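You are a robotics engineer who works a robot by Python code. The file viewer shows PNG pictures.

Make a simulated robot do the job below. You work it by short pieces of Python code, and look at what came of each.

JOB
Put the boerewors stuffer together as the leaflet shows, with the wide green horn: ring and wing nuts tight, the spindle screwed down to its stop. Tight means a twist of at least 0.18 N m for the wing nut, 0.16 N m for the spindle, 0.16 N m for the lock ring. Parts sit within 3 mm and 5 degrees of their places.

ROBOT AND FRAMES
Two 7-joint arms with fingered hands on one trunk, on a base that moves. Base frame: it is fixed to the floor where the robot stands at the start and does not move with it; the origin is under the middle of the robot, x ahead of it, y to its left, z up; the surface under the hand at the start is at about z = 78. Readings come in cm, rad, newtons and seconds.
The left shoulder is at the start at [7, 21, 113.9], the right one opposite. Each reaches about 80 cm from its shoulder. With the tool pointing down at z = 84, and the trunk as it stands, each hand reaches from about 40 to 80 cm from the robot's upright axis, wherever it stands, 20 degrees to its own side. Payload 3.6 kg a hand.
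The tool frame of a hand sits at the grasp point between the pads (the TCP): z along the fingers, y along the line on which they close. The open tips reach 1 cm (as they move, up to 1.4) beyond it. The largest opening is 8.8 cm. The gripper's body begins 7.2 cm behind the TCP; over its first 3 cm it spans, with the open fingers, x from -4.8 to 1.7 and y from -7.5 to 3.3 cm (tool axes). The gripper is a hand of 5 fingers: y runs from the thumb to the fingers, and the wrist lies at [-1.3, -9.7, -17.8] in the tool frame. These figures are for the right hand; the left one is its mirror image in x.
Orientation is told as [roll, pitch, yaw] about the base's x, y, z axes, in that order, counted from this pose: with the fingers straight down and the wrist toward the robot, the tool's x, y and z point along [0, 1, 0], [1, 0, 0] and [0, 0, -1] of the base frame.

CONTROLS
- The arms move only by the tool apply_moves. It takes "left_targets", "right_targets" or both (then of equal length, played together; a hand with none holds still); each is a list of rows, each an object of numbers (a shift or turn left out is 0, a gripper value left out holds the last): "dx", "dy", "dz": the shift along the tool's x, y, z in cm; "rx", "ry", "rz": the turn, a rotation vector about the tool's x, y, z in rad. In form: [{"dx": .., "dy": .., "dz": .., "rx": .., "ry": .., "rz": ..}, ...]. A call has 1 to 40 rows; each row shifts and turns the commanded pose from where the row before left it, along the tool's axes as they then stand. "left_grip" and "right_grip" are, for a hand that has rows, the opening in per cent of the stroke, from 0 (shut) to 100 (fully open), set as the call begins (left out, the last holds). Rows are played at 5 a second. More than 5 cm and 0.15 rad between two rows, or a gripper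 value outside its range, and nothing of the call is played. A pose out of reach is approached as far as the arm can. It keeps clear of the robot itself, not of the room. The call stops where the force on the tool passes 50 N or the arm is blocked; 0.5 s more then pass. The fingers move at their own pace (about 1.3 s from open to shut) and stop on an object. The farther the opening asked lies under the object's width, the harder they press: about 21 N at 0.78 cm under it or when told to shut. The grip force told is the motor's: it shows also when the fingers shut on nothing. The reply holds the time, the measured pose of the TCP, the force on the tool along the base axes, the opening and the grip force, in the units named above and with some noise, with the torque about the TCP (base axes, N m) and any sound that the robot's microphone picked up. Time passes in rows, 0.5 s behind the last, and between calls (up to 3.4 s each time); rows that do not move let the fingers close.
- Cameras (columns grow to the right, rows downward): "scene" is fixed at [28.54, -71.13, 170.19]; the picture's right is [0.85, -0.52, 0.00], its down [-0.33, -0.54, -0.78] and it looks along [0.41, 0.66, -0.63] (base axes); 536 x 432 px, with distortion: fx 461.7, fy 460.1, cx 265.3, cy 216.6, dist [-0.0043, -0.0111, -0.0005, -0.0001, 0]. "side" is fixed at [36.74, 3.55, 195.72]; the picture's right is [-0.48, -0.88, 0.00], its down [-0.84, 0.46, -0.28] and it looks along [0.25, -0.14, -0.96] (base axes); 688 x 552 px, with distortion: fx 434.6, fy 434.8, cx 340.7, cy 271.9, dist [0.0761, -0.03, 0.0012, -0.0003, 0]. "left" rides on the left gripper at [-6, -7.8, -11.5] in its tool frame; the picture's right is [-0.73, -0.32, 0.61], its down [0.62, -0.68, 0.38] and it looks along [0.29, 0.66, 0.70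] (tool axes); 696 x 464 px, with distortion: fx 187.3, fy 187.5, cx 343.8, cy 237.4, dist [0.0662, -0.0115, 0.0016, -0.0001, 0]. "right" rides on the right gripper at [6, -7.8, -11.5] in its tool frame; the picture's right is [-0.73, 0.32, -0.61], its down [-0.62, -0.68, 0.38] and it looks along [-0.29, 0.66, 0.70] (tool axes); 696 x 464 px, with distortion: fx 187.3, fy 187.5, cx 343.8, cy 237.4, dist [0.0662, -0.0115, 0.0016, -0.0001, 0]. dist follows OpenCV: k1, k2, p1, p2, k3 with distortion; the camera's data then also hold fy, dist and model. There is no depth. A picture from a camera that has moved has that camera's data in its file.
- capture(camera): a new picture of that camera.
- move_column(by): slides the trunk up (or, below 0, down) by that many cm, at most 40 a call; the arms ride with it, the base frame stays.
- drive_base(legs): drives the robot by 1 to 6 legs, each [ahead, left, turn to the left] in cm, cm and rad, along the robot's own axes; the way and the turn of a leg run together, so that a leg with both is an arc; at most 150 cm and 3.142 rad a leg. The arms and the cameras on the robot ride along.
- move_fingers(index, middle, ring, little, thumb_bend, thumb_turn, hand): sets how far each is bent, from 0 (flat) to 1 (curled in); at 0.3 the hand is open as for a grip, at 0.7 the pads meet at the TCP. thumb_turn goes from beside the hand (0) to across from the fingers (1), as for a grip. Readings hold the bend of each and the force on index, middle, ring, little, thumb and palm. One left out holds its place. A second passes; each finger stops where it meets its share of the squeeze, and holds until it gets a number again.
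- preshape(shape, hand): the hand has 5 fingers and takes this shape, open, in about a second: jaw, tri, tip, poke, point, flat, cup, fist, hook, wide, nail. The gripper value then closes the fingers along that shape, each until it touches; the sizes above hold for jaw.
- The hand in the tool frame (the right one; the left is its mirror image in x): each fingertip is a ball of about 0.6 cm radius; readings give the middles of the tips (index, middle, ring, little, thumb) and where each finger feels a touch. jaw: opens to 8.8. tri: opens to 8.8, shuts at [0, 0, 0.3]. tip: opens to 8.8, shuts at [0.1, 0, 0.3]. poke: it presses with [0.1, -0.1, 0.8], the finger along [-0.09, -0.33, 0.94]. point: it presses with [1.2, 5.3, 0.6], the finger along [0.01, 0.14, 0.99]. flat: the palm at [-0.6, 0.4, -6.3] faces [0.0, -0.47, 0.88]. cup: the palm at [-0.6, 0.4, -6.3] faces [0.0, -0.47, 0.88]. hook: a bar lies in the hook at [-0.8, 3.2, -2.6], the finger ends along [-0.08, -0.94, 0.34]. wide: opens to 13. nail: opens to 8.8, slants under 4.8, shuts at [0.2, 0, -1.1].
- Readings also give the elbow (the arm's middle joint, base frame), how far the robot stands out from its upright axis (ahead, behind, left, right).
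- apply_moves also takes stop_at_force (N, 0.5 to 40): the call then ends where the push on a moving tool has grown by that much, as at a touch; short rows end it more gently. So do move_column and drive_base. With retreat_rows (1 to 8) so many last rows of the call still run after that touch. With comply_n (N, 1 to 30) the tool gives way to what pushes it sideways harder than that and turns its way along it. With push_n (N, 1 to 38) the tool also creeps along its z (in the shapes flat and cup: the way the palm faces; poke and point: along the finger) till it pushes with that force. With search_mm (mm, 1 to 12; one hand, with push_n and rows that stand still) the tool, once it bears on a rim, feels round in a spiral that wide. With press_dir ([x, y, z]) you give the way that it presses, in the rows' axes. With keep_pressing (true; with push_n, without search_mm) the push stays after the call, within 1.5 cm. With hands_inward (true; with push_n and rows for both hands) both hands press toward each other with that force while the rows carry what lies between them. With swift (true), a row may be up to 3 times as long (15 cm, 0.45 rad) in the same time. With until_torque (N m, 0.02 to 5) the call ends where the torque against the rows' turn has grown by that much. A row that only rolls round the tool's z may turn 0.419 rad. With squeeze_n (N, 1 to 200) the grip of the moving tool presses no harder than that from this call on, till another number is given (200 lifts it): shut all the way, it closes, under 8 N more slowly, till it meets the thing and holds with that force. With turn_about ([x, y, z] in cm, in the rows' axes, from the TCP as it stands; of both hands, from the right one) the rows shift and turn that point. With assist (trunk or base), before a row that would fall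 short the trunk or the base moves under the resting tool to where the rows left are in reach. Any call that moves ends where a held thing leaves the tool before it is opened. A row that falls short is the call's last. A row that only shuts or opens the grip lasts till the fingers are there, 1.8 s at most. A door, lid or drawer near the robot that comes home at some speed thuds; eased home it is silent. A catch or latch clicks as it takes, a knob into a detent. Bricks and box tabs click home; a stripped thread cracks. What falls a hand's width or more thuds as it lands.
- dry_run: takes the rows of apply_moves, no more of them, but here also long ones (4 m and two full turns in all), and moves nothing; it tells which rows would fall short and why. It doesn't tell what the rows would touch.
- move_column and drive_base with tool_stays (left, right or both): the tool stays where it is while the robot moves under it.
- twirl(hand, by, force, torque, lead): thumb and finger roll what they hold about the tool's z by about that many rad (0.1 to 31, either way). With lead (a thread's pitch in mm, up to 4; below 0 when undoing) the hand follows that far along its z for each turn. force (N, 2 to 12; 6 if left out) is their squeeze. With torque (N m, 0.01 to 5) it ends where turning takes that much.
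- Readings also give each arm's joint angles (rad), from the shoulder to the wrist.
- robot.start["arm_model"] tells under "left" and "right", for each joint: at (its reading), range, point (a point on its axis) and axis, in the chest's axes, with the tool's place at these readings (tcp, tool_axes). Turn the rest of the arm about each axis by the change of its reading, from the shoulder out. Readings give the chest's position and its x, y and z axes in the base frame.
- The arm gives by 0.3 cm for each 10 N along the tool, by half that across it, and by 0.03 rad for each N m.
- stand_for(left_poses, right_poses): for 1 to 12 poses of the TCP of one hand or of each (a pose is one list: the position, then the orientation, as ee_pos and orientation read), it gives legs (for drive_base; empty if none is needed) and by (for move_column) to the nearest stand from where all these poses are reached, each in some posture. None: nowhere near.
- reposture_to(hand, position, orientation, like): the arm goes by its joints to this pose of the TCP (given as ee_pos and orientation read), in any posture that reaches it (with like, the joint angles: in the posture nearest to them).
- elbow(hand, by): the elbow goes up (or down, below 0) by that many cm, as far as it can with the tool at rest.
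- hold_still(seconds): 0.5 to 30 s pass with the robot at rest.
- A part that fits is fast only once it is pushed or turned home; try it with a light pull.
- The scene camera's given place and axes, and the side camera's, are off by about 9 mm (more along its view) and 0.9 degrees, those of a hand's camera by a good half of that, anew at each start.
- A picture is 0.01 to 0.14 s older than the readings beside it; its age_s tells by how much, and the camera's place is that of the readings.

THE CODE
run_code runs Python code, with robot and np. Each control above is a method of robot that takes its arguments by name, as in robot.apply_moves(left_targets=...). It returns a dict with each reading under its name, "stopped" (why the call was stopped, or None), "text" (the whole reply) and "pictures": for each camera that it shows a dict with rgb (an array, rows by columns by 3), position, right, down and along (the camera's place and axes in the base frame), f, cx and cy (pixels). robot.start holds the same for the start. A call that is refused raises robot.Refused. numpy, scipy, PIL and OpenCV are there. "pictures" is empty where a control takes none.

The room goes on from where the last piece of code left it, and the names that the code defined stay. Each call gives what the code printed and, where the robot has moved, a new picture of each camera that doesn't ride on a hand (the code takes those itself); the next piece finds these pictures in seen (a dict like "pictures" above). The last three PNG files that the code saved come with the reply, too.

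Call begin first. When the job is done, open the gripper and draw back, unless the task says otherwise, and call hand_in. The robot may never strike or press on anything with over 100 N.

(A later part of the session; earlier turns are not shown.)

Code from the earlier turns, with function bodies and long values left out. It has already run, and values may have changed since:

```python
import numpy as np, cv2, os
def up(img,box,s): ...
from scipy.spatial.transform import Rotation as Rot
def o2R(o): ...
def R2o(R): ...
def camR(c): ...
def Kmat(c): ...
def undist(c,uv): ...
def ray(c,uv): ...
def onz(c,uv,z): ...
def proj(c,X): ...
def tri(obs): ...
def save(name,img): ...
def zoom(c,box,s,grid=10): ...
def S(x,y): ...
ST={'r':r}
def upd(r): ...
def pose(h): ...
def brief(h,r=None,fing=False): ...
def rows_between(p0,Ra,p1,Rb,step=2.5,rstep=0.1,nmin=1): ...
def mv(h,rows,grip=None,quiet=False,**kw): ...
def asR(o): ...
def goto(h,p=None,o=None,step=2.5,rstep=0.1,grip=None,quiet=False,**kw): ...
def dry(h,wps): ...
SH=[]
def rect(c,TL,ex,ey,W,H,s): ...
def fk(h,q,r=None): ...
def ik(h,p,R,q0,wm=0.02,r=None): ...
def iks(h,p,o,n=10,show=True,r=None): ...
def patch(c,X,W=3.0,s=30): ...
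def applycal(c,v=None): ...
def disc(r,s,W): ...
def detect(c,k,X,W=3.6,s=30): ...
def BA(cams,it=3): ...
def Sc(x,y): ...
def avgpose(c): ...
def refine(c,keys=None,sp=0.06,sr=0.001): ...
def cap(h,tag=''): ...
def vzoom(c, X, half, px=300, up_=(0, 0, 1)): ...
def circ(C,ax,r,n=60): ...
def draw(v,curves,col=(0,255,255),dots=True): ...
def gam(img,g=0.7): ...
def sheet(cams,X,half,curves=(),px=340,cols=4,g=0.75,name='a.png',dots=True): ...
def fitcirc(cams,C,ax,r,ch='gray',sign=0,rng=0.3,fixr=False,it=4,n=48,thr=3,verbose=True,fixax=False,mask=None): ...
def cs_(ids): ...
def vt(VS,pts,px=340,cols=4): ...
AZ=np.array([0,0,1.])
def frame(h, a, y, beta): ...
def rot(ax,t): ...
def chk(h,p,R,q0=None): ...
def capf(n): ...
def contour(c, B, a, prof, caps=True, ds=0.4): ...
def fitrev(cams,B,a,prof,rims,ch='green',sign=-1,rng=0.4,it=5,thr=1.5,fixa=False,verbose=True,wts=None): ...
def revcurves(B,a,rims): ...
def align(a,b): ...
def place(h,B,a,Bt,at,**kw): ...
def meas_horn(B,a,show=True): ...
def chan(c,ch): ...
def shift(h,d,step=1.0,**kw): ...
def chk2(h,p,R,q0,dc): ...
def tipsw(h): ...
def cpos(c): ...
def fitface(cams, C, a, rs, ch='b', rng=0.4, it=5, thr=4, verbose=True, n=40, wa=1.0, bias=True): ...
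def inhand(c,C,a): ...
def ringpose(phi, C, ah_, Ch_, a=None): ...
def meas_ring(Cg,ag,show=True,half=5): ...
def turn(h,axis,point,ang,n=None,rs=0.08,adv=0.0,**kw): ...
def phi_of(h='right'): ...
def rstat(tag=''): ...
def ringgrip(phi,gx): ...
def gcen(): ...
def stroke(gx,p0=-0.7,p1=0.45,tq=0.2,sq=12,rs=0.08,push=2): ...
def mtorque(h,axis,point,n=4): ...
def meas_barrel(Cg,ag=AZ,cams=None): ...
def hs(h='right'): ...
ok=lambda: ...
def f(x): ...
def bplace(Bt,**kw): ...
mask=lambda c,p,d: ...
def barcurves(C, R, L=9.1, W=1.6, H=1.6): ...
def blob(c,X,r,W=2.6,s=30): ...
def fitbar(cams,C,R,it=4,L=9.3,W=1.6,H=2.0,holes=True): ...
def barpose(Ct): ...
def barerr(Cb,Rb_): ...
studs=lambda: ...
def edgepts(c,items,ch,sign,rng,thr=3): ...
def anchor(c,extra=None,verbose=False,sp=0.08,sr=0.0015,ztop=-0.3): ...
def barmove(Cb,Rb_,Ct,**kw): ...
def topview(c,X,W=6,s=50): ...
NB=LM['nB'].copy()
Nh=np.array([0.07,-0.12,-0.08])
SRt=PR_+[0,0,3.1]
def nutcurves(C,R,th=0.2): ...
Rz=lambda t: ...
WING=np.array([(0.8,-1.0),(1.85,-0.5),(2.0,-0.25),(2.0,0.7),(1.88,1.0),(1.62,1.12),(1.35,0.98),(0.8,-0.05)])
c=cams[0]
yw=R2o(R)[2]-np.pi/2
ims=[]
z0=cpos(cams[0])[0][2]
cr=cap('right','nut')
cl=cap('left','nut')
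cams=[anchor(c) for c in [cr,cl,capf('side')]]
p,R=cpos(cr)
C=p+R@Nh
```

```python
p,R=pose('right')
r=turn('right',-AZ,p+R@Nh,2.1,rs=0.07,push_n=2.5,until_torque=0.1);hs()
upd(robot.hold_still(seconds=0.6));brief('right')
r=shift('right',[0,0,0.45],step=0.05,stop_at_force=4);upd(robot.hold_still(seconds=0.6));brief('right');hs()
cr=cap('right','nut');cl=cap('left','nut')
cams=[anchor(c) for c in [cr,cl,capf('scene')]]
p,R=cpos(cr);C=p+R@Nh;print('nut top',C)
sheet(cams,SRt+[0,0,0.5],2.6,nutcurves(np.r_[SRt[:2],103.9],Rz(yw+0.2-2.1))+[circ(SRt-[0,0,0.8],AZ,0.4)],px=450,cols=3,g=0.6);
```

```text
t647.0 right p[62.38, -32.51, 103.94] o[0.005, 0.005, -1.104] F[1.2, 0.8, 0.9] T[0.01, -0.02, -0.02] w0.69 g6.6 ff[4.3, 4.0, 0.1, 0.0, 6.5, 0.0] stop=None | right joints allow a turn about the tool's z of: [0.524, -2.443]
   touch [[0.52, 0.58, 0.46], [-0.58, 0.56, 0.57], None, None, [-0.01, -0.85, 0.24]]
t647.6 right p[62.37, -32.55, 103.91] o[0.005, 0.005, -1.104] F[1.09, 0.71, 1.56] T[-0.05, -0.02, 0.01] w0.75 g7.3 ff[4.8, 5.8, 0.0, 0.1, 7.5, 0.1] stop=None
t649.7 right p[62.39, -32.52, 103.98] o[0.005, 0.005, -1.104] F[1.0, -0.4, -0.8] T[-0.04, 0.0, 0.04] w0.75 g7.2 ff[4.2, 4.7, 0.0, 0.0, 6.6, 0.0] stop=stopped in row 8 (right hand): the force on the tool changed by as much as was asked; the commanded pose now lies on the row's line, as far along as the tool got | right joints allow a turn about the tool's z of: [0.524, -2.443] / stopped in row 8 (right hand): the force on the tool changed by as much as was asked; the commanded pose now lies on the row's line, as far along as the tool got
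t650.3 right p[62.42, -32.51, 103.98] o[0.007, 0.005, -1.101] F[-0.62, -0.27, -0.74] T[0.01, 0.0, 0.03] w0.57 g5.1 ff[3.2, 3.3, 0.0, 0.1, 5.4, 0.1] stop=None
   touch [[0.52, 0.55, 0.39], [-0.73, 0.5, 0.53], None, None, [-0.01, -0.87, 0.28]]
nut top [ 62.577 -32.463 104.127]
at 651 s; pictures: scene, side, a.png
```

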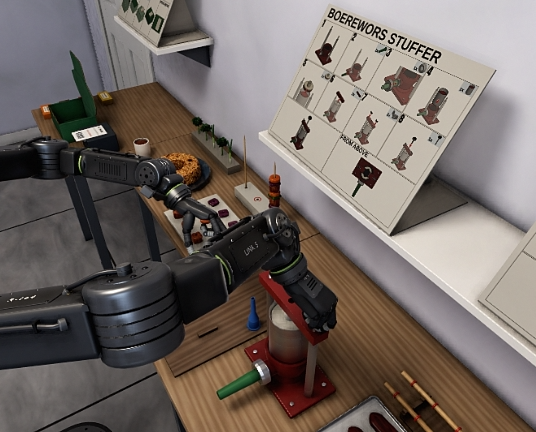

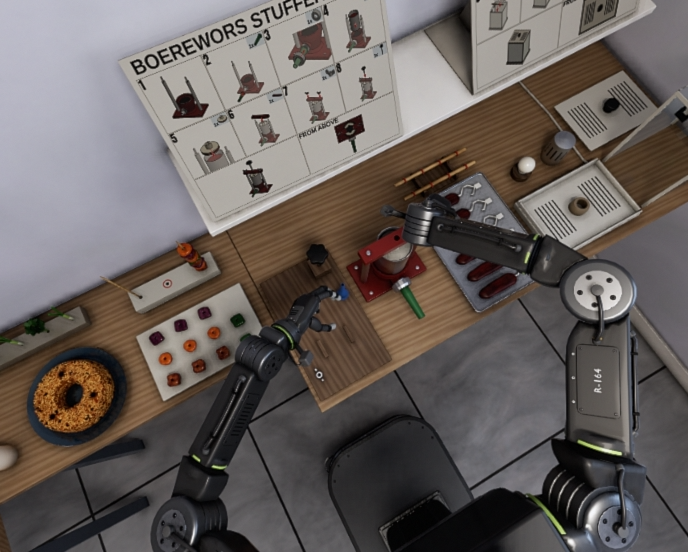

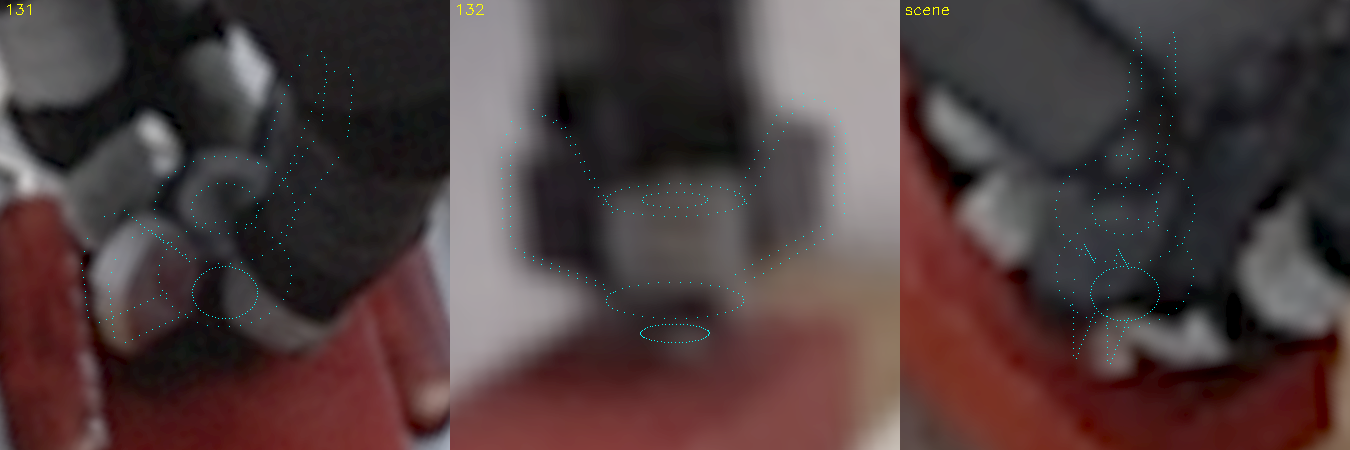

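```python
z0=pose('right')[0][2]
shift('right',[0,0,0.25],step=0.05);upd(robot.hold_still(seconds=0.6));brief('right');hs()
shift('right',[0,0,-0.25],step=0.08);upd(robot.hold_still(seconds=0.6));brief('right');hs()
```

```text
t652.8 right p[62.47, -32.62, 104.02] o[0.007, 0.005, -1.101] F[0.5, 0.7, -5.0] T[-0.01, -0.02, 0.01] w0.66 g7.0 ff[4.4, 4.7, 0.0, 0.0, 6.7, 0.0] stop=None | right joints allow a turn about the tool's z of: [0.524, -2.443]
t653.4 right p[62.47, -32.63, 104.02] o[0.004, 0.004, -1.103] F[-0.47, 0.46, -5.29] T[0.02, 0.03, 0.04] w0.65 g7.6 ff[4.3, 5.0, 0.1, 0.0, 6.7, 0.0] stop=None
   touch [[0.5, 0.5, 0.39], [-0.43, 0.57, 0.7], None, None, [0.01, -0.96, 0.33]]
t654.3 right p[62.48, -32.64, 103.99] o[0.004, 0.004, -1.103] F[-0.3, -0.5, -0.1] T[-0.04, 0.02, 0.05] w0.67 g7.0 ff[4.5, 6.3, 0.1, 0.0, 6.8, 0.1] stop=None | right joints allow a turn about the tool's z of: [0.524, -2.443]
t654.9 right p[62.47, -32.63, 103.99] o[0.005, 0.005, -1.101] F[0.37, -1.01, -0.32] T[-0.03, 0.03, 0.03] w0.68 g7.1 ff[4.8, 6.1, 0.0, 0.1, 6.9, 0.1] stop=None
   touch [[0.45, 0.44, 0.38], [-0.55, 0.58, 0.68], None, None, [-0.06, -0.88, 0.34]]
at 655 s; pictures: scene, side
```

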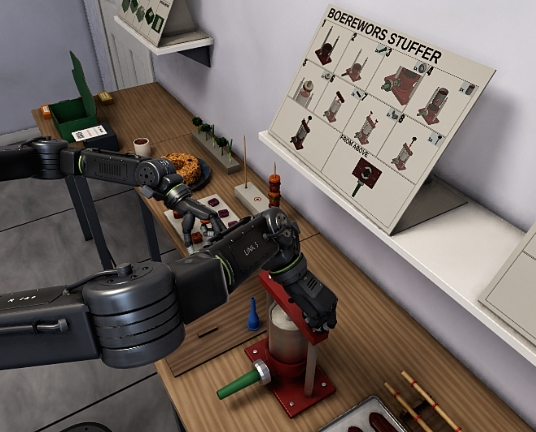

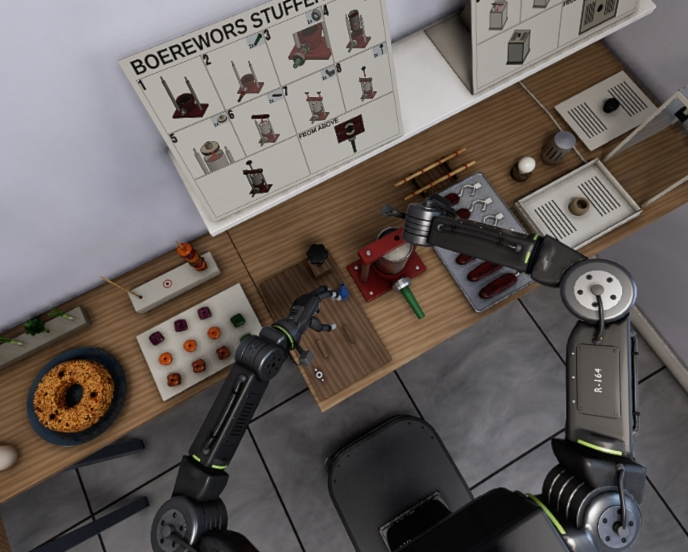

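```python
mv('right',[{},{}],grip=32)
shift('right',[0,0,4],step=1.0)
goto('right',[61,-32.5,109],[0,0,0.2])
upd(robot.preshape(shape='poke',hand='right'));brief('right',fing=True)
cr=cap('right','nut');cl=cap('left','nut')
cams=[anchor(c) for c in [cr,cl,capf('scene'),capf('side')]]
NR=np.r_[SRt[:2],103.9]
sheet(cams,NR,3,nutcurves(NR,Rz(0.67)),px=340,cols=4,g=0.6)
save('b.png',np.hstack([gam(vzoom(cl,pose('right')[0]+[0,0,1],9,600)['rgb'],0.6),gam(vzoom(cr,pose('right')[0],7,600)['rgb'],0.6)]))
```

```text
t656.7 right p[62.37, -32.57, 103.91] o[0.005, 0.006, -1.103] F[-0.11, -0.28, -0.07] T[0.01, 0.01, 0.0] w2.5 g0.0 ff[0.0, 0.0, 0.1, 0.0, 0.0, 0.0] stop=None | right joints allow a turn about the tool's z of: [0.524, -2.443]
t658.0 right p[62.36, -32.49, 108.0] o[0.005, 0.006, -1.101] F[1.0, 0.8, 0.2] T[0.01, -0.01, 0.0] w2.5 g0.0 ff[0.1, 0.0, 0.0, 0.0, 0.0, 0.1] stop=None | right joints allow a turn about the tool's z of: [0.349, -2.443]
t661.2 right p[61.07, -32.66, 108.95] o[-0.002, -0.002, 0.2] F[-1.0, 0.1, 0.3] T[-0.03, 0.0, 0.03] w2.5 g0.0 ff[0.0, 0.0, 0.1, 0.0, 0.0, 0.0] stop=None | right joints allow a turn about the tool's z of: [1.571, -1.222]
t662.8 right p[61.08, -32.64, 108.96] o[0.0, -0.002, 0.2] F[-0.3, 0.1, 0.1] T[-0.02, 0.02, -0.03] w0.0 g0.1 ff[0.1, 0.1, 0.1, 0.0, 0.0, 0.1] stop=None
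   tips[[0.06, 0.61, 0.39], [-0.85, -0.14, -3.88], [-2.1, -0.63, -4.31], [-3.21, -0.74, -4.55], [1.0, 0.21, -3.28]] bend[0.65, 0.91, 0.92, 0.91, 1.0, 0.93] q[1.953, 1.033, -2.035, 1.553, 1.548, -0.826, 0.36] elbow[24.31, -46.08, 130.02]
at 664 s; pictures: scene, side, a.png, b.png
```

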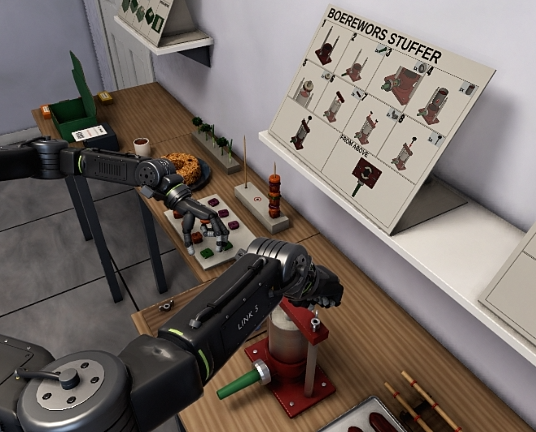

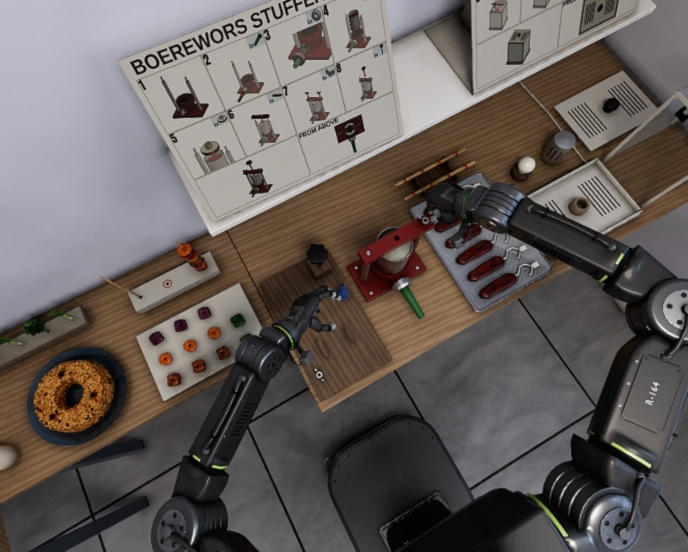

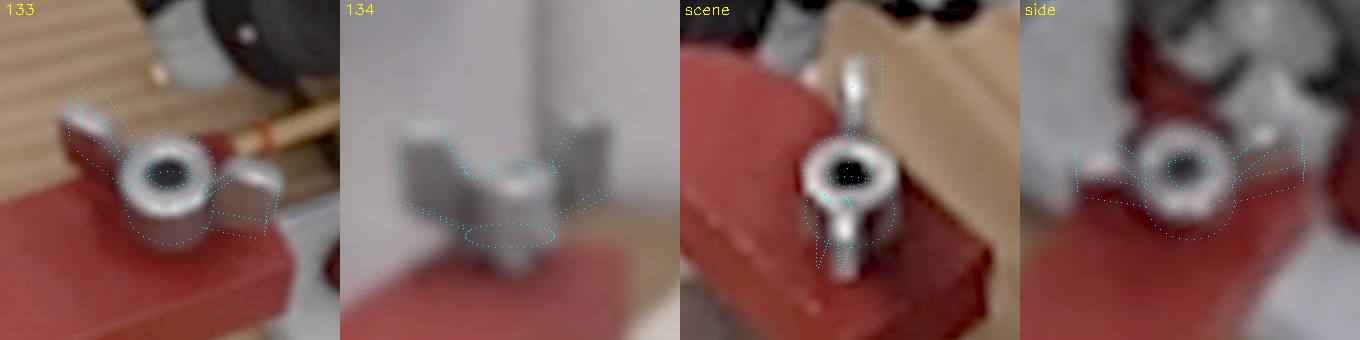

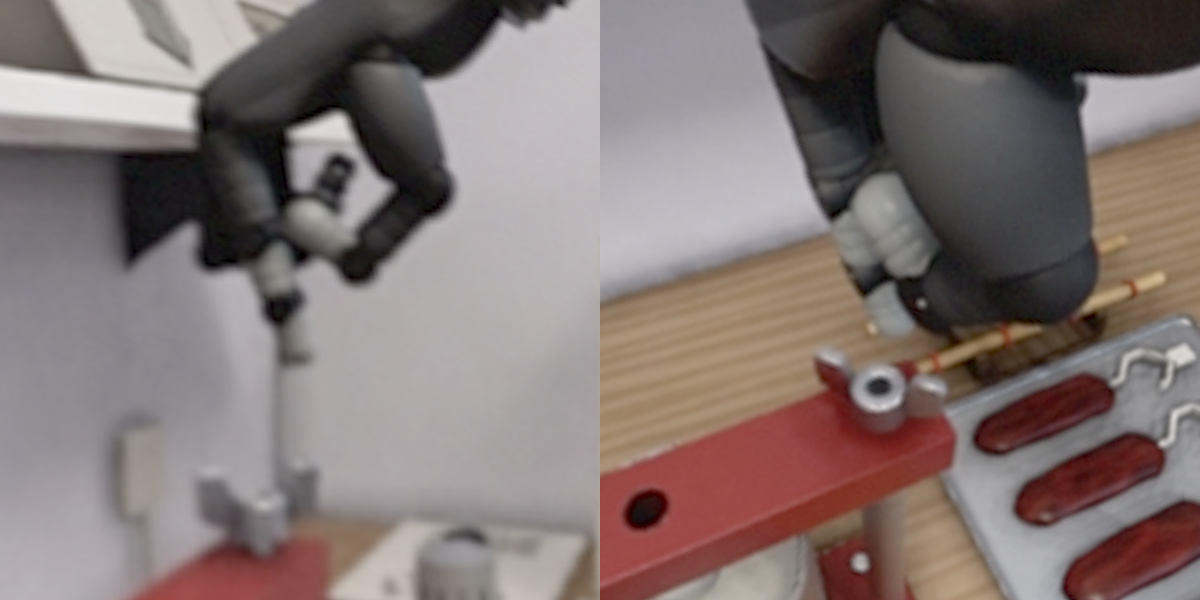

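```python
Rk=o2R([0,-0.15,0.2]);TIP=np.array([0.06,0.61,0.39])
def path(h,pts,R=None,**kw):
    p,Rc=pose(h);rows=[];cur=np.array(pts[0])
    for q in pts[1:]:
        d=Rc.T@(np.array(q)-cur);cur=np.array(q);rows.append(dict(dx=float(d[0]),dy=float(d[1]),dz=float(d[2])))
    return mv(h,rows,**kw)
def tipw():
    p,R=pose('right');return p+R@np.array(ST['r']['right_fingertips'][0])
def crank(Cxy,z,ang,rho=1.65,dth=0.25,F=5,dz=0):
    p,R=pose('right');t=p+R@TIP;th=np.arctan2(t[1]-Cxy[1],t[0]-Cxy[0]);n=int(round(ang/dth))
    pts=[t]+[np.array([Cxy[0]+rho*np.cos(th-dth*i),Cxy[1]+rho*np.sin(th-dth*i),z+dz*i/n]) for i in range(1,n+1)]
    r=path('right',pts,stop_at_force=F,quiet=True);r2=upd(robot.hold_still(seconds=0.5));t=tipw()
    Fm=np.array(r2['right_mean force']);rr=(t-np.r_[Cxy,0])[:2]
    print('th %.2f -> %.2f rho %.2f z %.2f'%(th,np.arctan2(rr[1],rr[0]),np.linalg.norm(rr),t[2]),'F',Fm,'tq %.3f'%((rr[0]*Fm[1]-rr[1]*Fm[0])/100),'ff',r2['right_finger forces'],r2.get('right_touch'),(r['stopped'] or '')[:22])
    return r['stopped']
th0=0.78+np.pi/2
t0=np.array([SRt[0]+1.65*np.cos(th0),SRt[1]+1.65*np.sin(th0),104.1])
goto('right',t0+[0,0,2.5]-Rk@TIP,Rk,quiet=True)
goto('right',t0-Rk@TIP,Rk,step=0.4,stop_at_force=2.5);print(tipw(),t0)
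st=crank(SRt[:2],104.1,2*np.pi,dz=-0.05)
cr=cap('right','nut');cl=cap('left','nut')
cams=[anchor(c) for c in [cr,cl,capf('scene'),capf('side')]]
sheet(cams,NR,3.5,[circ(NR,AZ,0.8),circ(NR-[0,0,1.2],AZ,0.8)],px=340,cols=4,g=0.6);
```

```text
t666.5 right p[60.45, -31.49, 104.53] o[-0.003, -0.15, 0.197] F[-0.7, -0.5, 0.0] T[-0.02, -0.01, -0.01] w0.0 g0.0 ff[0.0, 0.0, 0.0, 0.1, 0.0, 0.0] stop=None | right joints allow a turn about the tool's z of: [2.094, 0.0]
[ 60.535 -31.301 104.204] [ 61.2   -31.377 104.1  ]
th 2.37 -> 2.55 rho 1.96 z 104.21 F [-2.33 -0.16  0.81] tq 0.028 ff [2.2, 0.0, 0.0, 0.1, 0.0, 0.1] [[0.34, 0.87, -0.31], None, None, None, None]
at 674 s; pictures: scene, side, a.png
```

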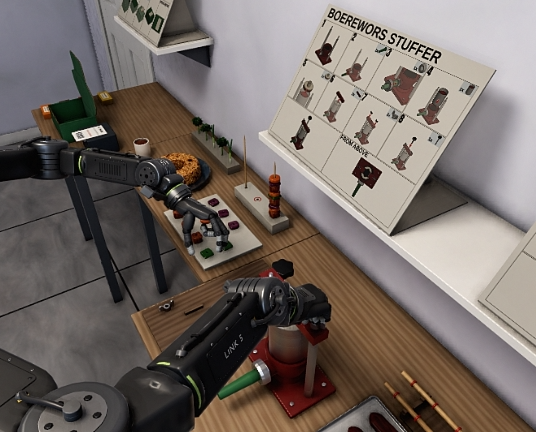

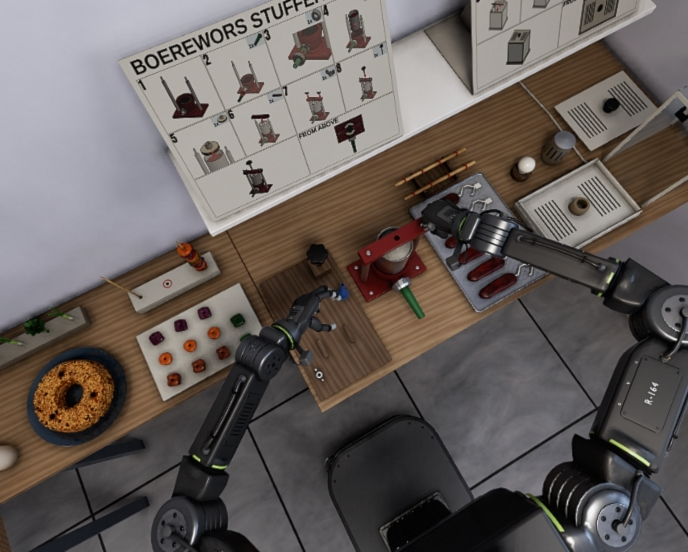

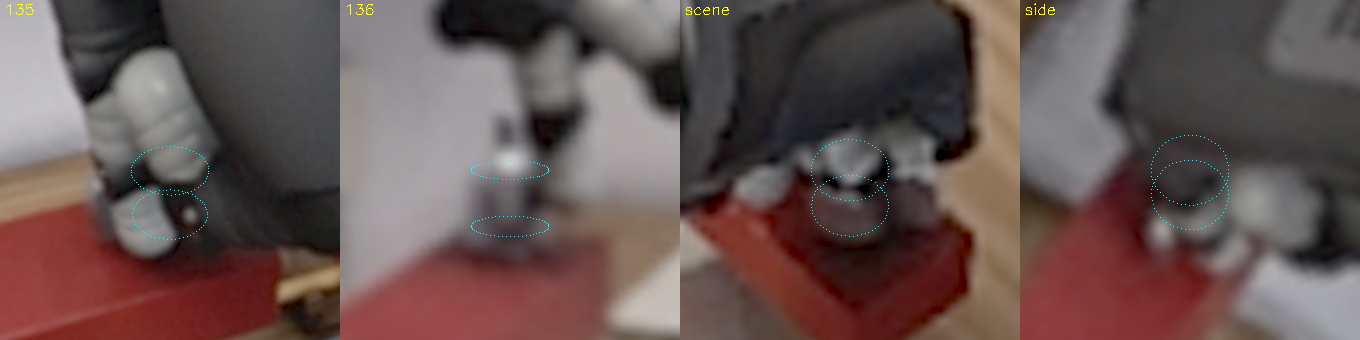

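```python
print(ST['r']['right_fingertips'])
TIP=np.array(ST['r']['right_fingertips'][0]);
for i in range(3):
    st=crank(SRt[:2],104.05-0.1*i,2*np.pi,dz=-0.1);print(ST['r']['right_fingertips'][0])
    if st: break
cr=cap('right','nut');cl=cap('left','nut')
cams=[anchor(c) for c in [cr,cl,capf('scene'),capf('side')]]
sheet(cams,NR,3.5,[circ(NR-[0,0,0.4],AZ,0.8),circ(NR-[0,0,1.6],AZ,0.8)],px=340,cols=4,g=0.6);
```

```text
[[0.2, 0.04, 0.34], [-0.83, -0.26, -3.87], [-2.06, -0.6, -4.6], [-3.04, -0.69, -5.21], [0.52, -0.23, -3.45]]
th 2.59 -> -0.79 rho 2.29 z 104.21 F [ 6.34 -6.5  -0.91] tq -0.003 ff [11.3, 0.1, 0.1, 0.0, 0.0, 0.0] [[0.49, 0.1, 0.14], None, None, None, None] stopped in row 16 (rig
[0.28, 0.19, 0.28]
at 679 s; pictures: scene, side, a.png
```

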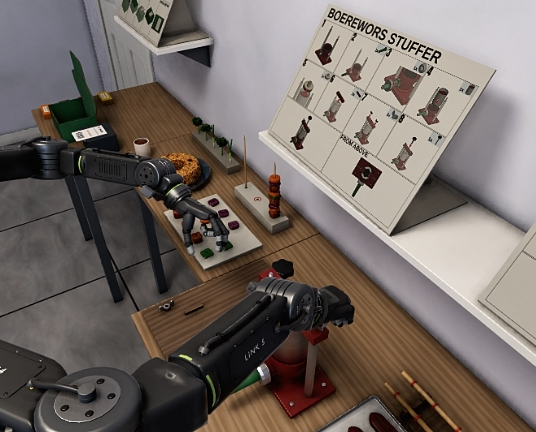

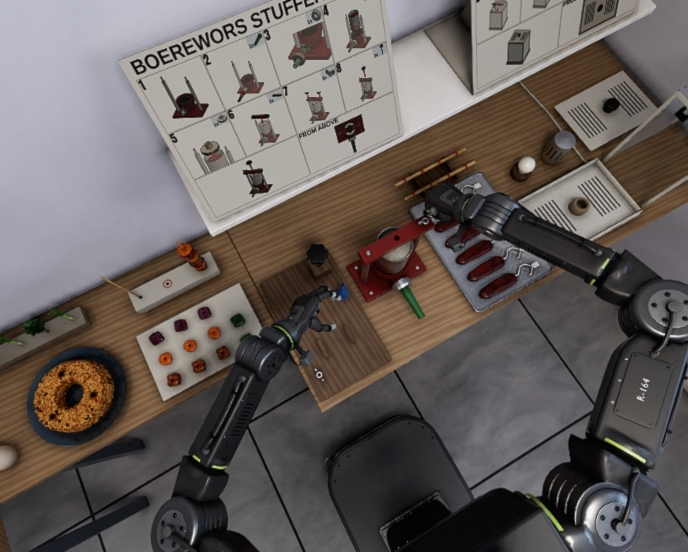

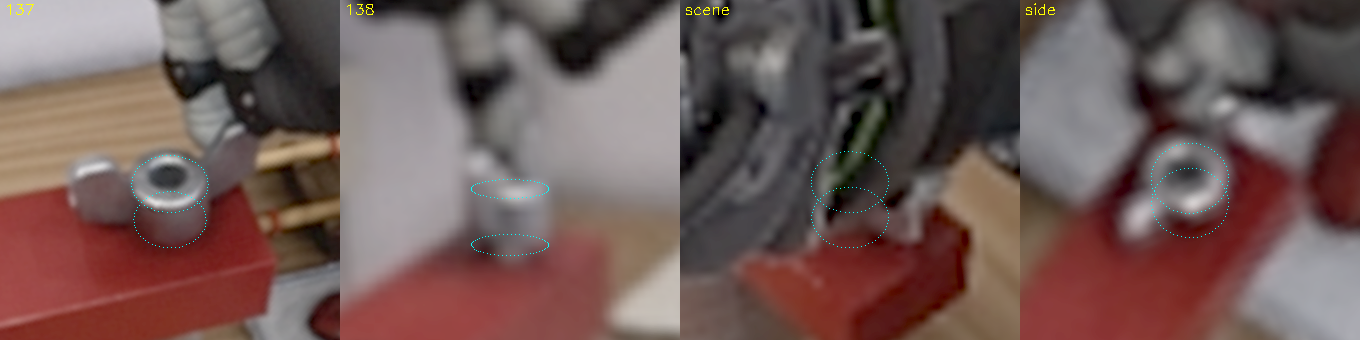

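```python
shift('right',[0.5,-0.3,0],step=0.3);shift('right',[0,0,3],step=1.0)
goto('right',[60.5,-34,108.5],[0,-0.15,0.3]);brief('right',fing=True)
def nutfit(cams,C):
    C2,_=fitcirc(cams,C,AZ,0.38,'b',1,0.25,fixr=True,n=30);return C2
cr=cap('right','nut');cl=cap('left','nut')
cams=[anchor(c) for c in [cr,cl,capf('scene'),capf('side')]]
def nutz(c,xy,z0):
    # height of the nut's top from one picture, with the stud's place known
    C2,_=fitcirc([c],np.r_[xy,z0],AZ,0.38,'b',1,0.25,fixr=True,fixax=True,n=30,verbose=False)
    o=c['position'];d=C2-o;t=((xy-o[:2])@d[:2])/(d[:2]@d[:2]);X=o+t*d;return X[2],np.linalg.norm(X[:2]-xy)
print([nutz(c,SRt[:2],103.6) for c in (cams[0],cams[2],cams[3])], 'before',nutz(SH[133],SRt[:2],103.9))
NR=np.r_[SRt[:2],103.6]
sheet(cams,NR,3,nutcurves(NR,Rz(-1.1)),px=340,cols=4,g=0.6);
```

```text
t680.3 right p[63.98, -34.43, 104.39] o[0.0, -0.147, 0.198] F[-0.6, 0.4, 0.1] T[0.02, 0.01, -0.03] w0.0 g0.0 ff[0.0, 0.0, 0.0, 0.0, 0.1, 0.1] stop=None | right joints allow a turn about the tool's z of: [1.92, 0.0]
t681.4 right p[63.95, -34.38, 107.33] o[0.0, -0.147, 0.198] F[-0.3, 0.0, -0.3] T[0.0, -0.02, 0.01] w0.0 g0.1 ff[0.0, 0.0, 0.1, 0.0, 0.0, 0.0] stop=None | right joints allow a turn about the tool's z of: [1.92, -1.222]
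t682.3 right p[60.4, -34.08, 108.56] o[0.006, -0.156, 0.3] F[-0.3, 0.0, 0.1] T[0.01, -0.02, -0.01] w0.0 g0.1 ff[0.0, 0.0, 0.0, 0.0, 0.0, 0.0] stop=None | right joints allow a turn about the tool's z of: [2.094, -1.222]
t682.3 right p[60.4, -34.08, 108.56] o[0.006, -0.156, 0.3] F[-0.3, 0.0, 0.1] T[0.01, -0.02, -0.01] w0.0 g0.1 ff[0.0, 0.0, 0.0, 0.0, 0.0, 0.0] stop=None | right joints allow a turn about the tool's z of: [2.094, -1.222]
   tips[[0.16, 0.1, 0.34], [-0.83, -0.26, -3.87], [-2.06, -0.6, -4.6], [-3.04, -0.69, -5.21], [0.52, -0.23, -3.45]] bend[0.71, 0.93, 0.95, 0.96, 1.0, 1.0] q[1.888, 1.166, -1.97, 1.623, 1.548, -0.663, 0.201] elbow[21.33, -48.1, 127.77]
[(np.float64(103.73270843113788), np.float64(0.022717812187848872)), (np.float64(103.73670586418797), np.float64(0.08228620862002033)), (np.float64(103.78415324295987), np.float64(0.13173128419768082))] before (np.float64(103.75143876320301), np.float64(0.05262504133216799))
at 683 s; pictures: scene, side, a.png
```

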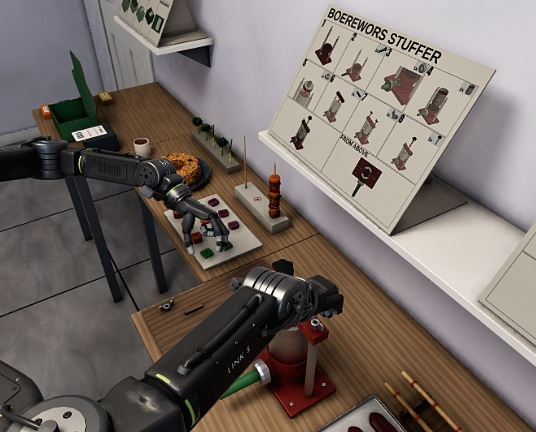

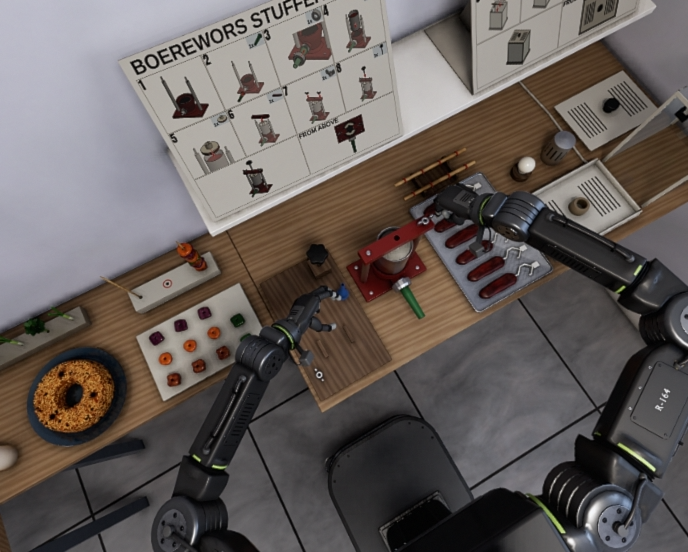

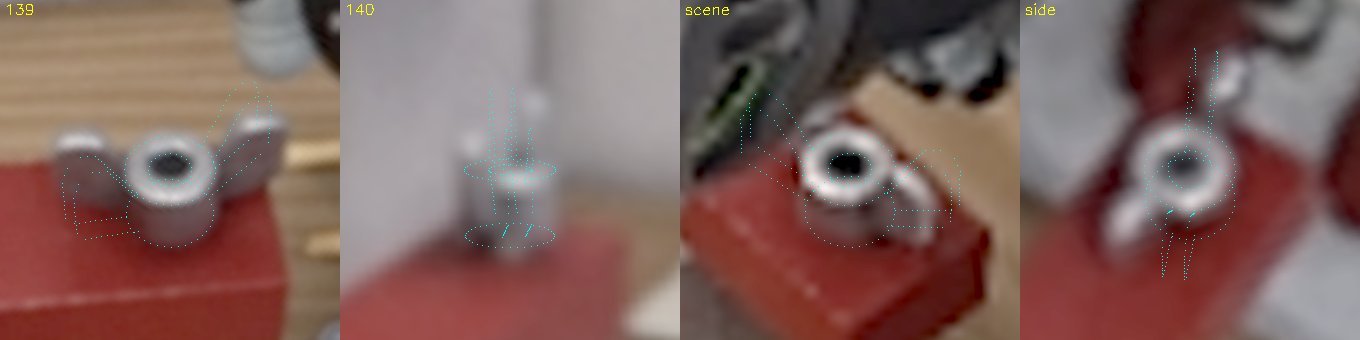

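```python
TIP=np.array([0.1,0.02,0.35])
def crank_start(Cxy,th0,z,rho=1.4):
    t0=np.array([Cxy[0]+rho*np.cos(th0),Cxy[1]+rho*np.sin(th0),z])
    goto('right',t0+[0,0,2.2]-Rk@TIP,Rk,quiet=True)
    r=goto('right',t0-Rk@TIP,Rk,step=0.4,stop_at_force=2.5,quiet=True);print('start err',tipw()-t0,r['stopped'])
    return t0
def crank(Cxy,cur,z,ang,rho=1.4,dth=0.25,F=7):
    th=np.arctan2(cur[1]-Cxy[1],cur[0]-Cxy[0]);n=int(round(ang/dth))
    pts=[cur]+[np.array([Cxy[0]+rho*np.cos(th-dth*i),Cxy[1]+rho*np.sin(th-dth*i),cur[2]+(z-cur[2])*i/n]) for i in range(1,n+1)]
    r=path('right',pts,stop_at_force=F,quiet=True);r2=upd(robot.hold_still(seconds=0.5));t=tipw()
    Fm=np.array(r2['right_mean force']);rr=(t-np.r_[Cxy,0])[:2]
    print('th %.2f -> %.2f rho %.2f z %.2f'%(th,np.arctan2(rr[1],rr[0]),np.linalg.norm(rr),t[2]),'F',Fm,'tq %.3f'%((rr[0]*Fm[1]-rr[1]*Fm[0])/100),'ff',r2['right_finger forces'],r2.get('right_touch',[None])[0],(r['stopped'] or '')[:22])
    return r['stopped'],pts[-1]
cur=crank_start(SRt[:2],-1.45+np.pi/2,104.05)
for i in range(6):
    st,cur=crank(SRt[:2],cur,max(cur[2]-0.06,103.8),np.pi)
    if st: break
cr=cap('right','nut');cl=cap('left','nut')
cams=[anchor(c) for c in [cr,cl,capf('scene'),capf('side')]]
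NR=np.r_[SRt[:2],103.45]
sheet(cams,NR,3.5,[circ(NR,AZ,0.8),circ(NR-[0,0,1.2],AZ,0.8)],px=340,cols=4,g=0.6);
```

```text
start err [0.086 0.107 0.069] None
th 0.12 -> -3.06 rho 1.67 z 104.16 F [-1.39 -1.37 -0.05] tq 0.021 ff [1.8, 0.0, 0.0, 0.0, 0.1, 0.1] [0.66, 0.19, -0.42] 
th -3.13 -> -0.03 rho 1.65 z 104.01 F [ 0.57  1.83 -0.28] tq 0.030 ff [2.0, 0.0, 0.0, 0.0, 0.1, 0.1] [-0.24, 0.03, 0.32] 
th -0.10 -> 3.03 rho 2.45 z 104.34 F [-0.01 -1.34  0.7 ] tq 0.033 ff [1.6, 0.0, 0.1, 0.0, 0.0, 0.0] [0.68, -0.06, -0.35] 
th 2.94 -> -0.76 rho 0.75 z 104.16 F [-0.68  0.72  1.99] tq 0.000 ff [2.0, 0.0, 0.1, 0.1, 0.1, 0.0] [0.66, -0.71, 0.54] 
th -0.31 -> 2.83 rho 1.27 z 103.83 F [ 1.12 -4.85  1.09] tq 0.054 ff [4.7, 0.1, 0.0, 0.0, 0.0, 0.0] [0.36, 0.55, 0.35] 
th 2.72 -> -0.35 rho 1.80 z 103.90 F [ 1.    2.71 -0.08] tq 0.052 ff [3.3, 0.0, 0.0, 0.0, 0.0, 0.0] [-0.01, -0.03, 0.33]
at 709 s; pictures: scene, side, a.png
```

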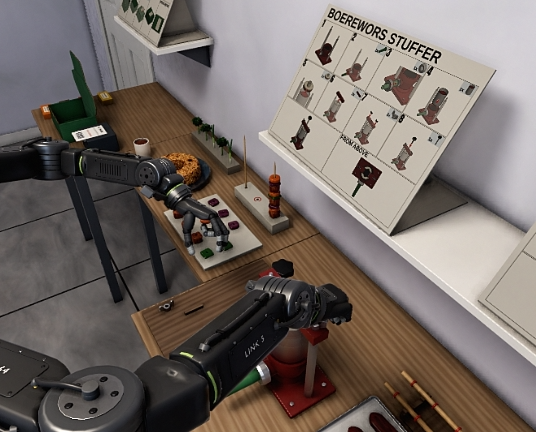

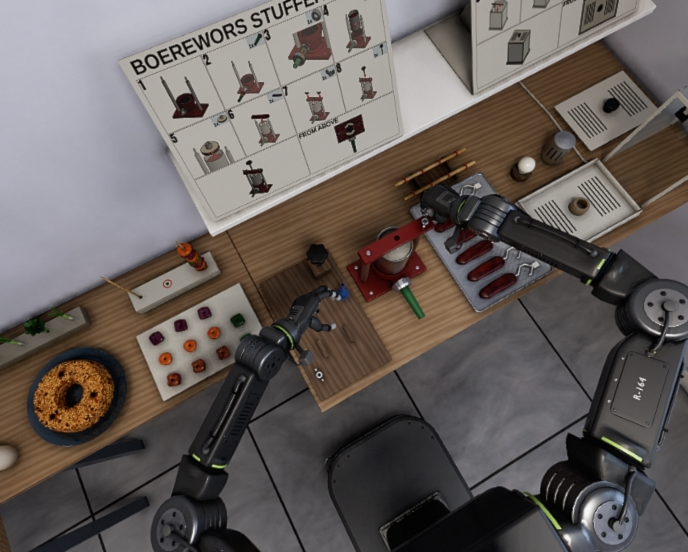

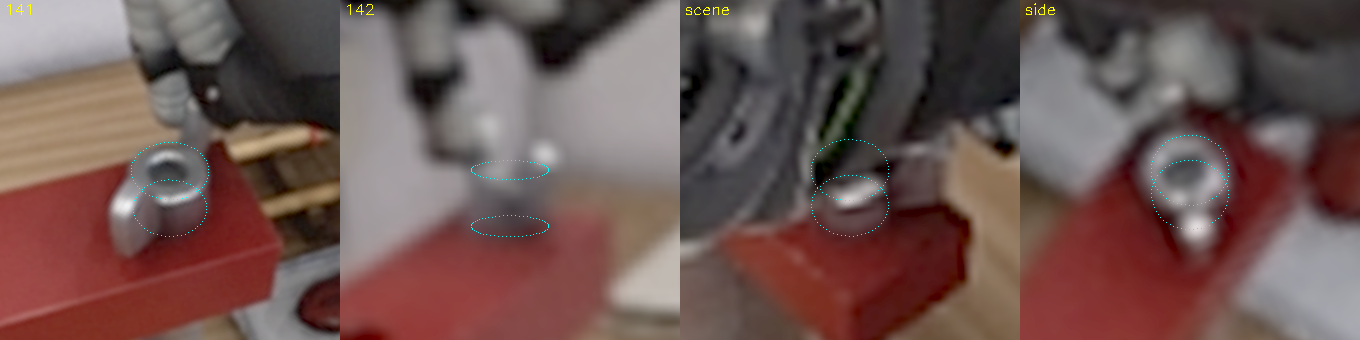

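```python
for i in range(5):
    st,cur=crank(SRt[:2],cur,103.75,np.pi/2,dth=0.2,F=5)
    r=ST['r']
    if st or r['right_finger forces'][0]>6: break
brief('right',fing=True)
cr=cap('right','nut');cl=cap('left','nut')
cams=[anchor(c) for c in [cr,cl,capf('scene'),capf('side')]]
sheet(cams,NR,3.5,[circ(NR,AZ,0.8),circ(NR-[0,0,1.2],AZ,0.8)],px=340,cols=4,g=0.6);
```

```text
th -0.53 -> -0.96 rho 1.48 z 103.93 F [ 9.51  3.71 -0.62] tq 0.146 ff [9.7, 0.0, 0.0, 0.0, 0.1, 0.0] [0.27, -0.26, 0.1] stopped in row 6 (righ
t711.2 right p[63.11, -33.98, 104.21] o[-0.001, -0.155, 0.203] F[9.51, 3.71, -0.62] T[-0.01, -0.05, -0.02] w0.0 g0.0 ff[9.7, 0.0, 0.0, 0.0, 0.1, 0.0] stop=None
   tips[[0.2, 0.1, 0.3], [-0.83, -0.26, -3.87], [-2.06, -0.6, -4.6], [-3.04, -0.69, -5.21], [0.52, -0.23, -3.45]] bend[0.7, 0.93, 0.95, 0.96, 1.0, 1.0] q[1.843, 1.073, -2.054, 1.548, 1.396, -0.562, 0.422] elbow[23.8, -46.96, 126.9]
at 712 s; pictures: scene, side, a.png
```

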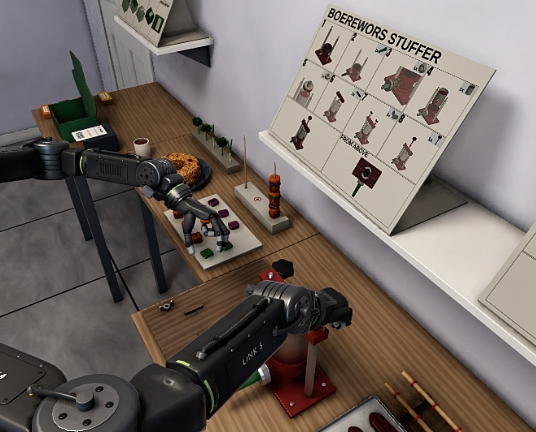

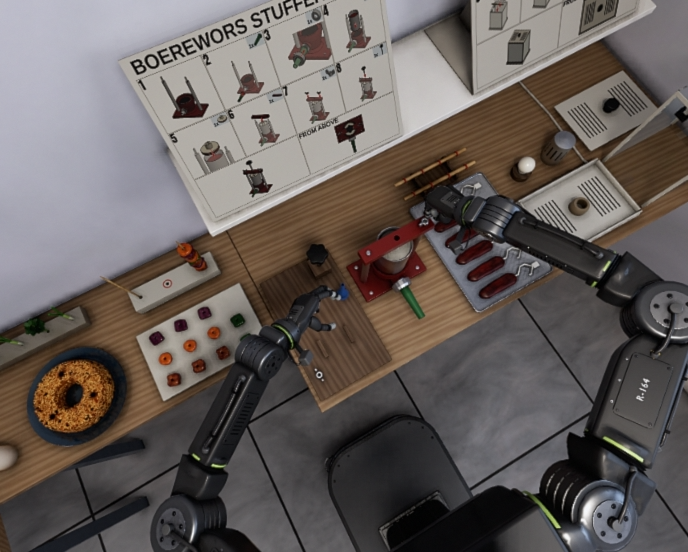

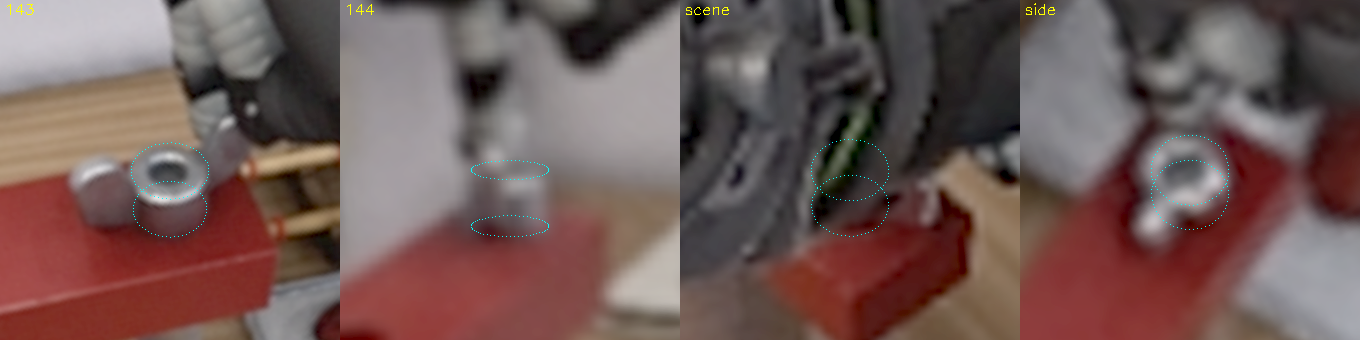

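```python
shift('right',[0.5,0.2,0],step=0.3,quiet=True);shift('right',[0,0,3.5],step=1.0,quiet=True)
upd(robot.preshape(shape='tip',hand='right'))
goto('right',[61,-33,108],[0,0,0.1],grip=32)
cr=cap('right','nut');cl=cap('left','nut')
cams=[anchor(c) for c in [cr,cl,capf('scene'),capf('side')]]
print([nutz(c,SRt[:2],103.45) for c in (cams[0],cams[2],cams[3])]);brief('right',fing=True)
sheet(cams,NR,3,nutcurves(NR,Rz(-1.35)),px=340,cols=4,g=0.6);
```

```text
t716.3 right p[61.09, -32.77, 107.94] o[0.002, 0.003, 0.096] F[-0.3, -1.0, 0.2] T[0.02, 0.01, 0.03] w3.72 g4.9 ff[0.0, 0.1, 0.1, 0.0, 0.0, 0.0] stop=None | right joints allow a turn about the tool's z of: [1.571, -1.222]
[(np.float64(103.20322674832894), np.float64(0.08213632902602513)), (np.float64(103.51129791877997), np.float64(0.14243729561853516)), (np.float64(103.34373682368958), np.float64(0.10527396196487858))]
t717.3 right p[61.1, -32.77, 107.94] o[0.002, 0.003, 0.096] F[-0.04, 0.25, -0.02] T[0.0, 0.02, 0.0] w2.84 g0.0 ff[0.0, 0.0, 0.0, 0.0, 0.0, 0.1] stop=None
   tips[[0.09, 2.07, 0.31], [-0.79, -0.28, -3.83], [-2.09, -0.66, -4.73], [-3.04, -0.63, -5.15], [0.07, -2.05, 0.25]] bend[0.56, 0.93, 0.95, 0.96, 0.57, 1.0] q[1.943, 1.031, -2.021, 1.573, 1.454, -0.859, 0.518] elbow[24.06, -45.99, 129.26]
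at 717 s; pictures: scene, side, a.png
```

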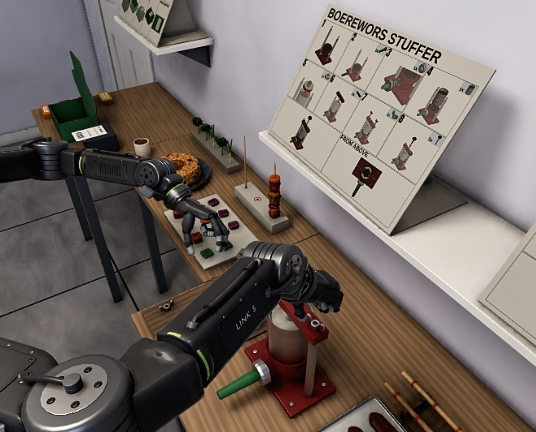

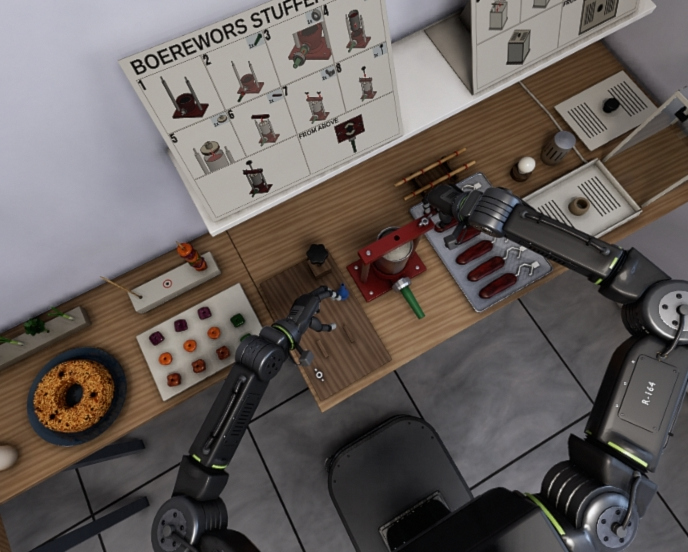

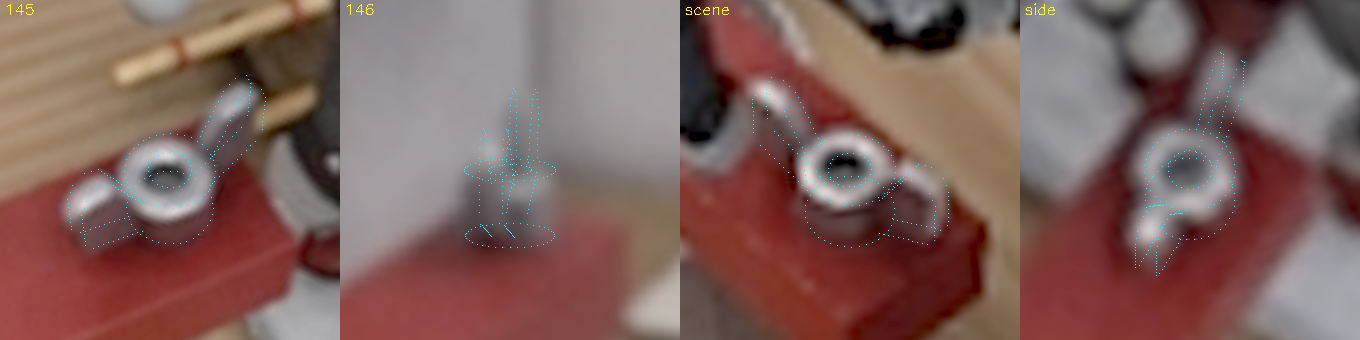

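```python
r=robot.hold_still(seconds=0.5); print(r['text'])
```

```text
clock: 717.9
left_ee_pos: [53.98, -4.07, 103.03]
left_orientation: [-0.697, -0.2, -0.6]
left_force: [-0.9, -0.1, 0.0]
left_mean force: [-0.39, 0.08, -0.05]
left_wrist_torque: [-0.01, 0.0, -0.04]
left_grip_width: 4.74
left_grasp_force: 0.1
left_shape: tri
left_bend: [0.48, 0.48, 0.95, 0.96, 0.49, 1.0]
left_finger forces: [0.0, 0.0, 0.0, 0.0, 0.0, 0.1]
left_fingertips: [[-0.64, 2.96, 0.36], [0.67, 2.99, 0.28], [2.14, -0.54, -4.61], [3.03, -0.69, -5.15], [0.03, -3.06, 0.29]]
left_joint angles: [1.082, 0.567, -1.199, 1.616, 1.562, -0.658, 0.349]
left_elbow: [31.5, 35.19, 112.04]
right_ee_pos: [61.1, -32.77, 107.94]
right_orientation: [0.002, 0.003, 0.096]
right_force: [-0.2, -0.9, 0.5]
right_mean force: [-0.22, -0.3, 0.28]
right_wrist_torque: [0.0, 0.03, -0.03]
right_grip_width: 2.84
right_grasp_force: 0.1
right_shape: tip
right_bend: [0.56, 0.93, 0.95, 0.96, 0.57, 1.0]
right_finger forces: [0.0, 0.0, 0.0, 0.0, 0.0, 0.0]
right_fingertips: [[0.09, 2.07, 0.31], [-0.79, -0.28, -3.83], [-2.09, -0.66, -4.73], [-3.04, -0.63, -5.15], [0.07, -2.05, 0.25]]
right_joint angles: [1.943, 1.031, -2.021, 1.573, 1.454, -0.859, 0.518]
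right_elbow: [24.06, -45.99, 129.26]
trunk travel left (down, up): [-77.4, 16.6]
robot x, y, heading: [-0.57, 0.1, 0.003]
stands out: [65.0, 26.7, 42.6, 53.2]
chest position: [0.41, -0.07, 123.79]
chest axes: [[1.0, 0.0, -0.0032], [0.0, 1.0, 0.0008], [0.0032, -0.0008, 1.0]]
at 718 s; pictures: scene, side
```

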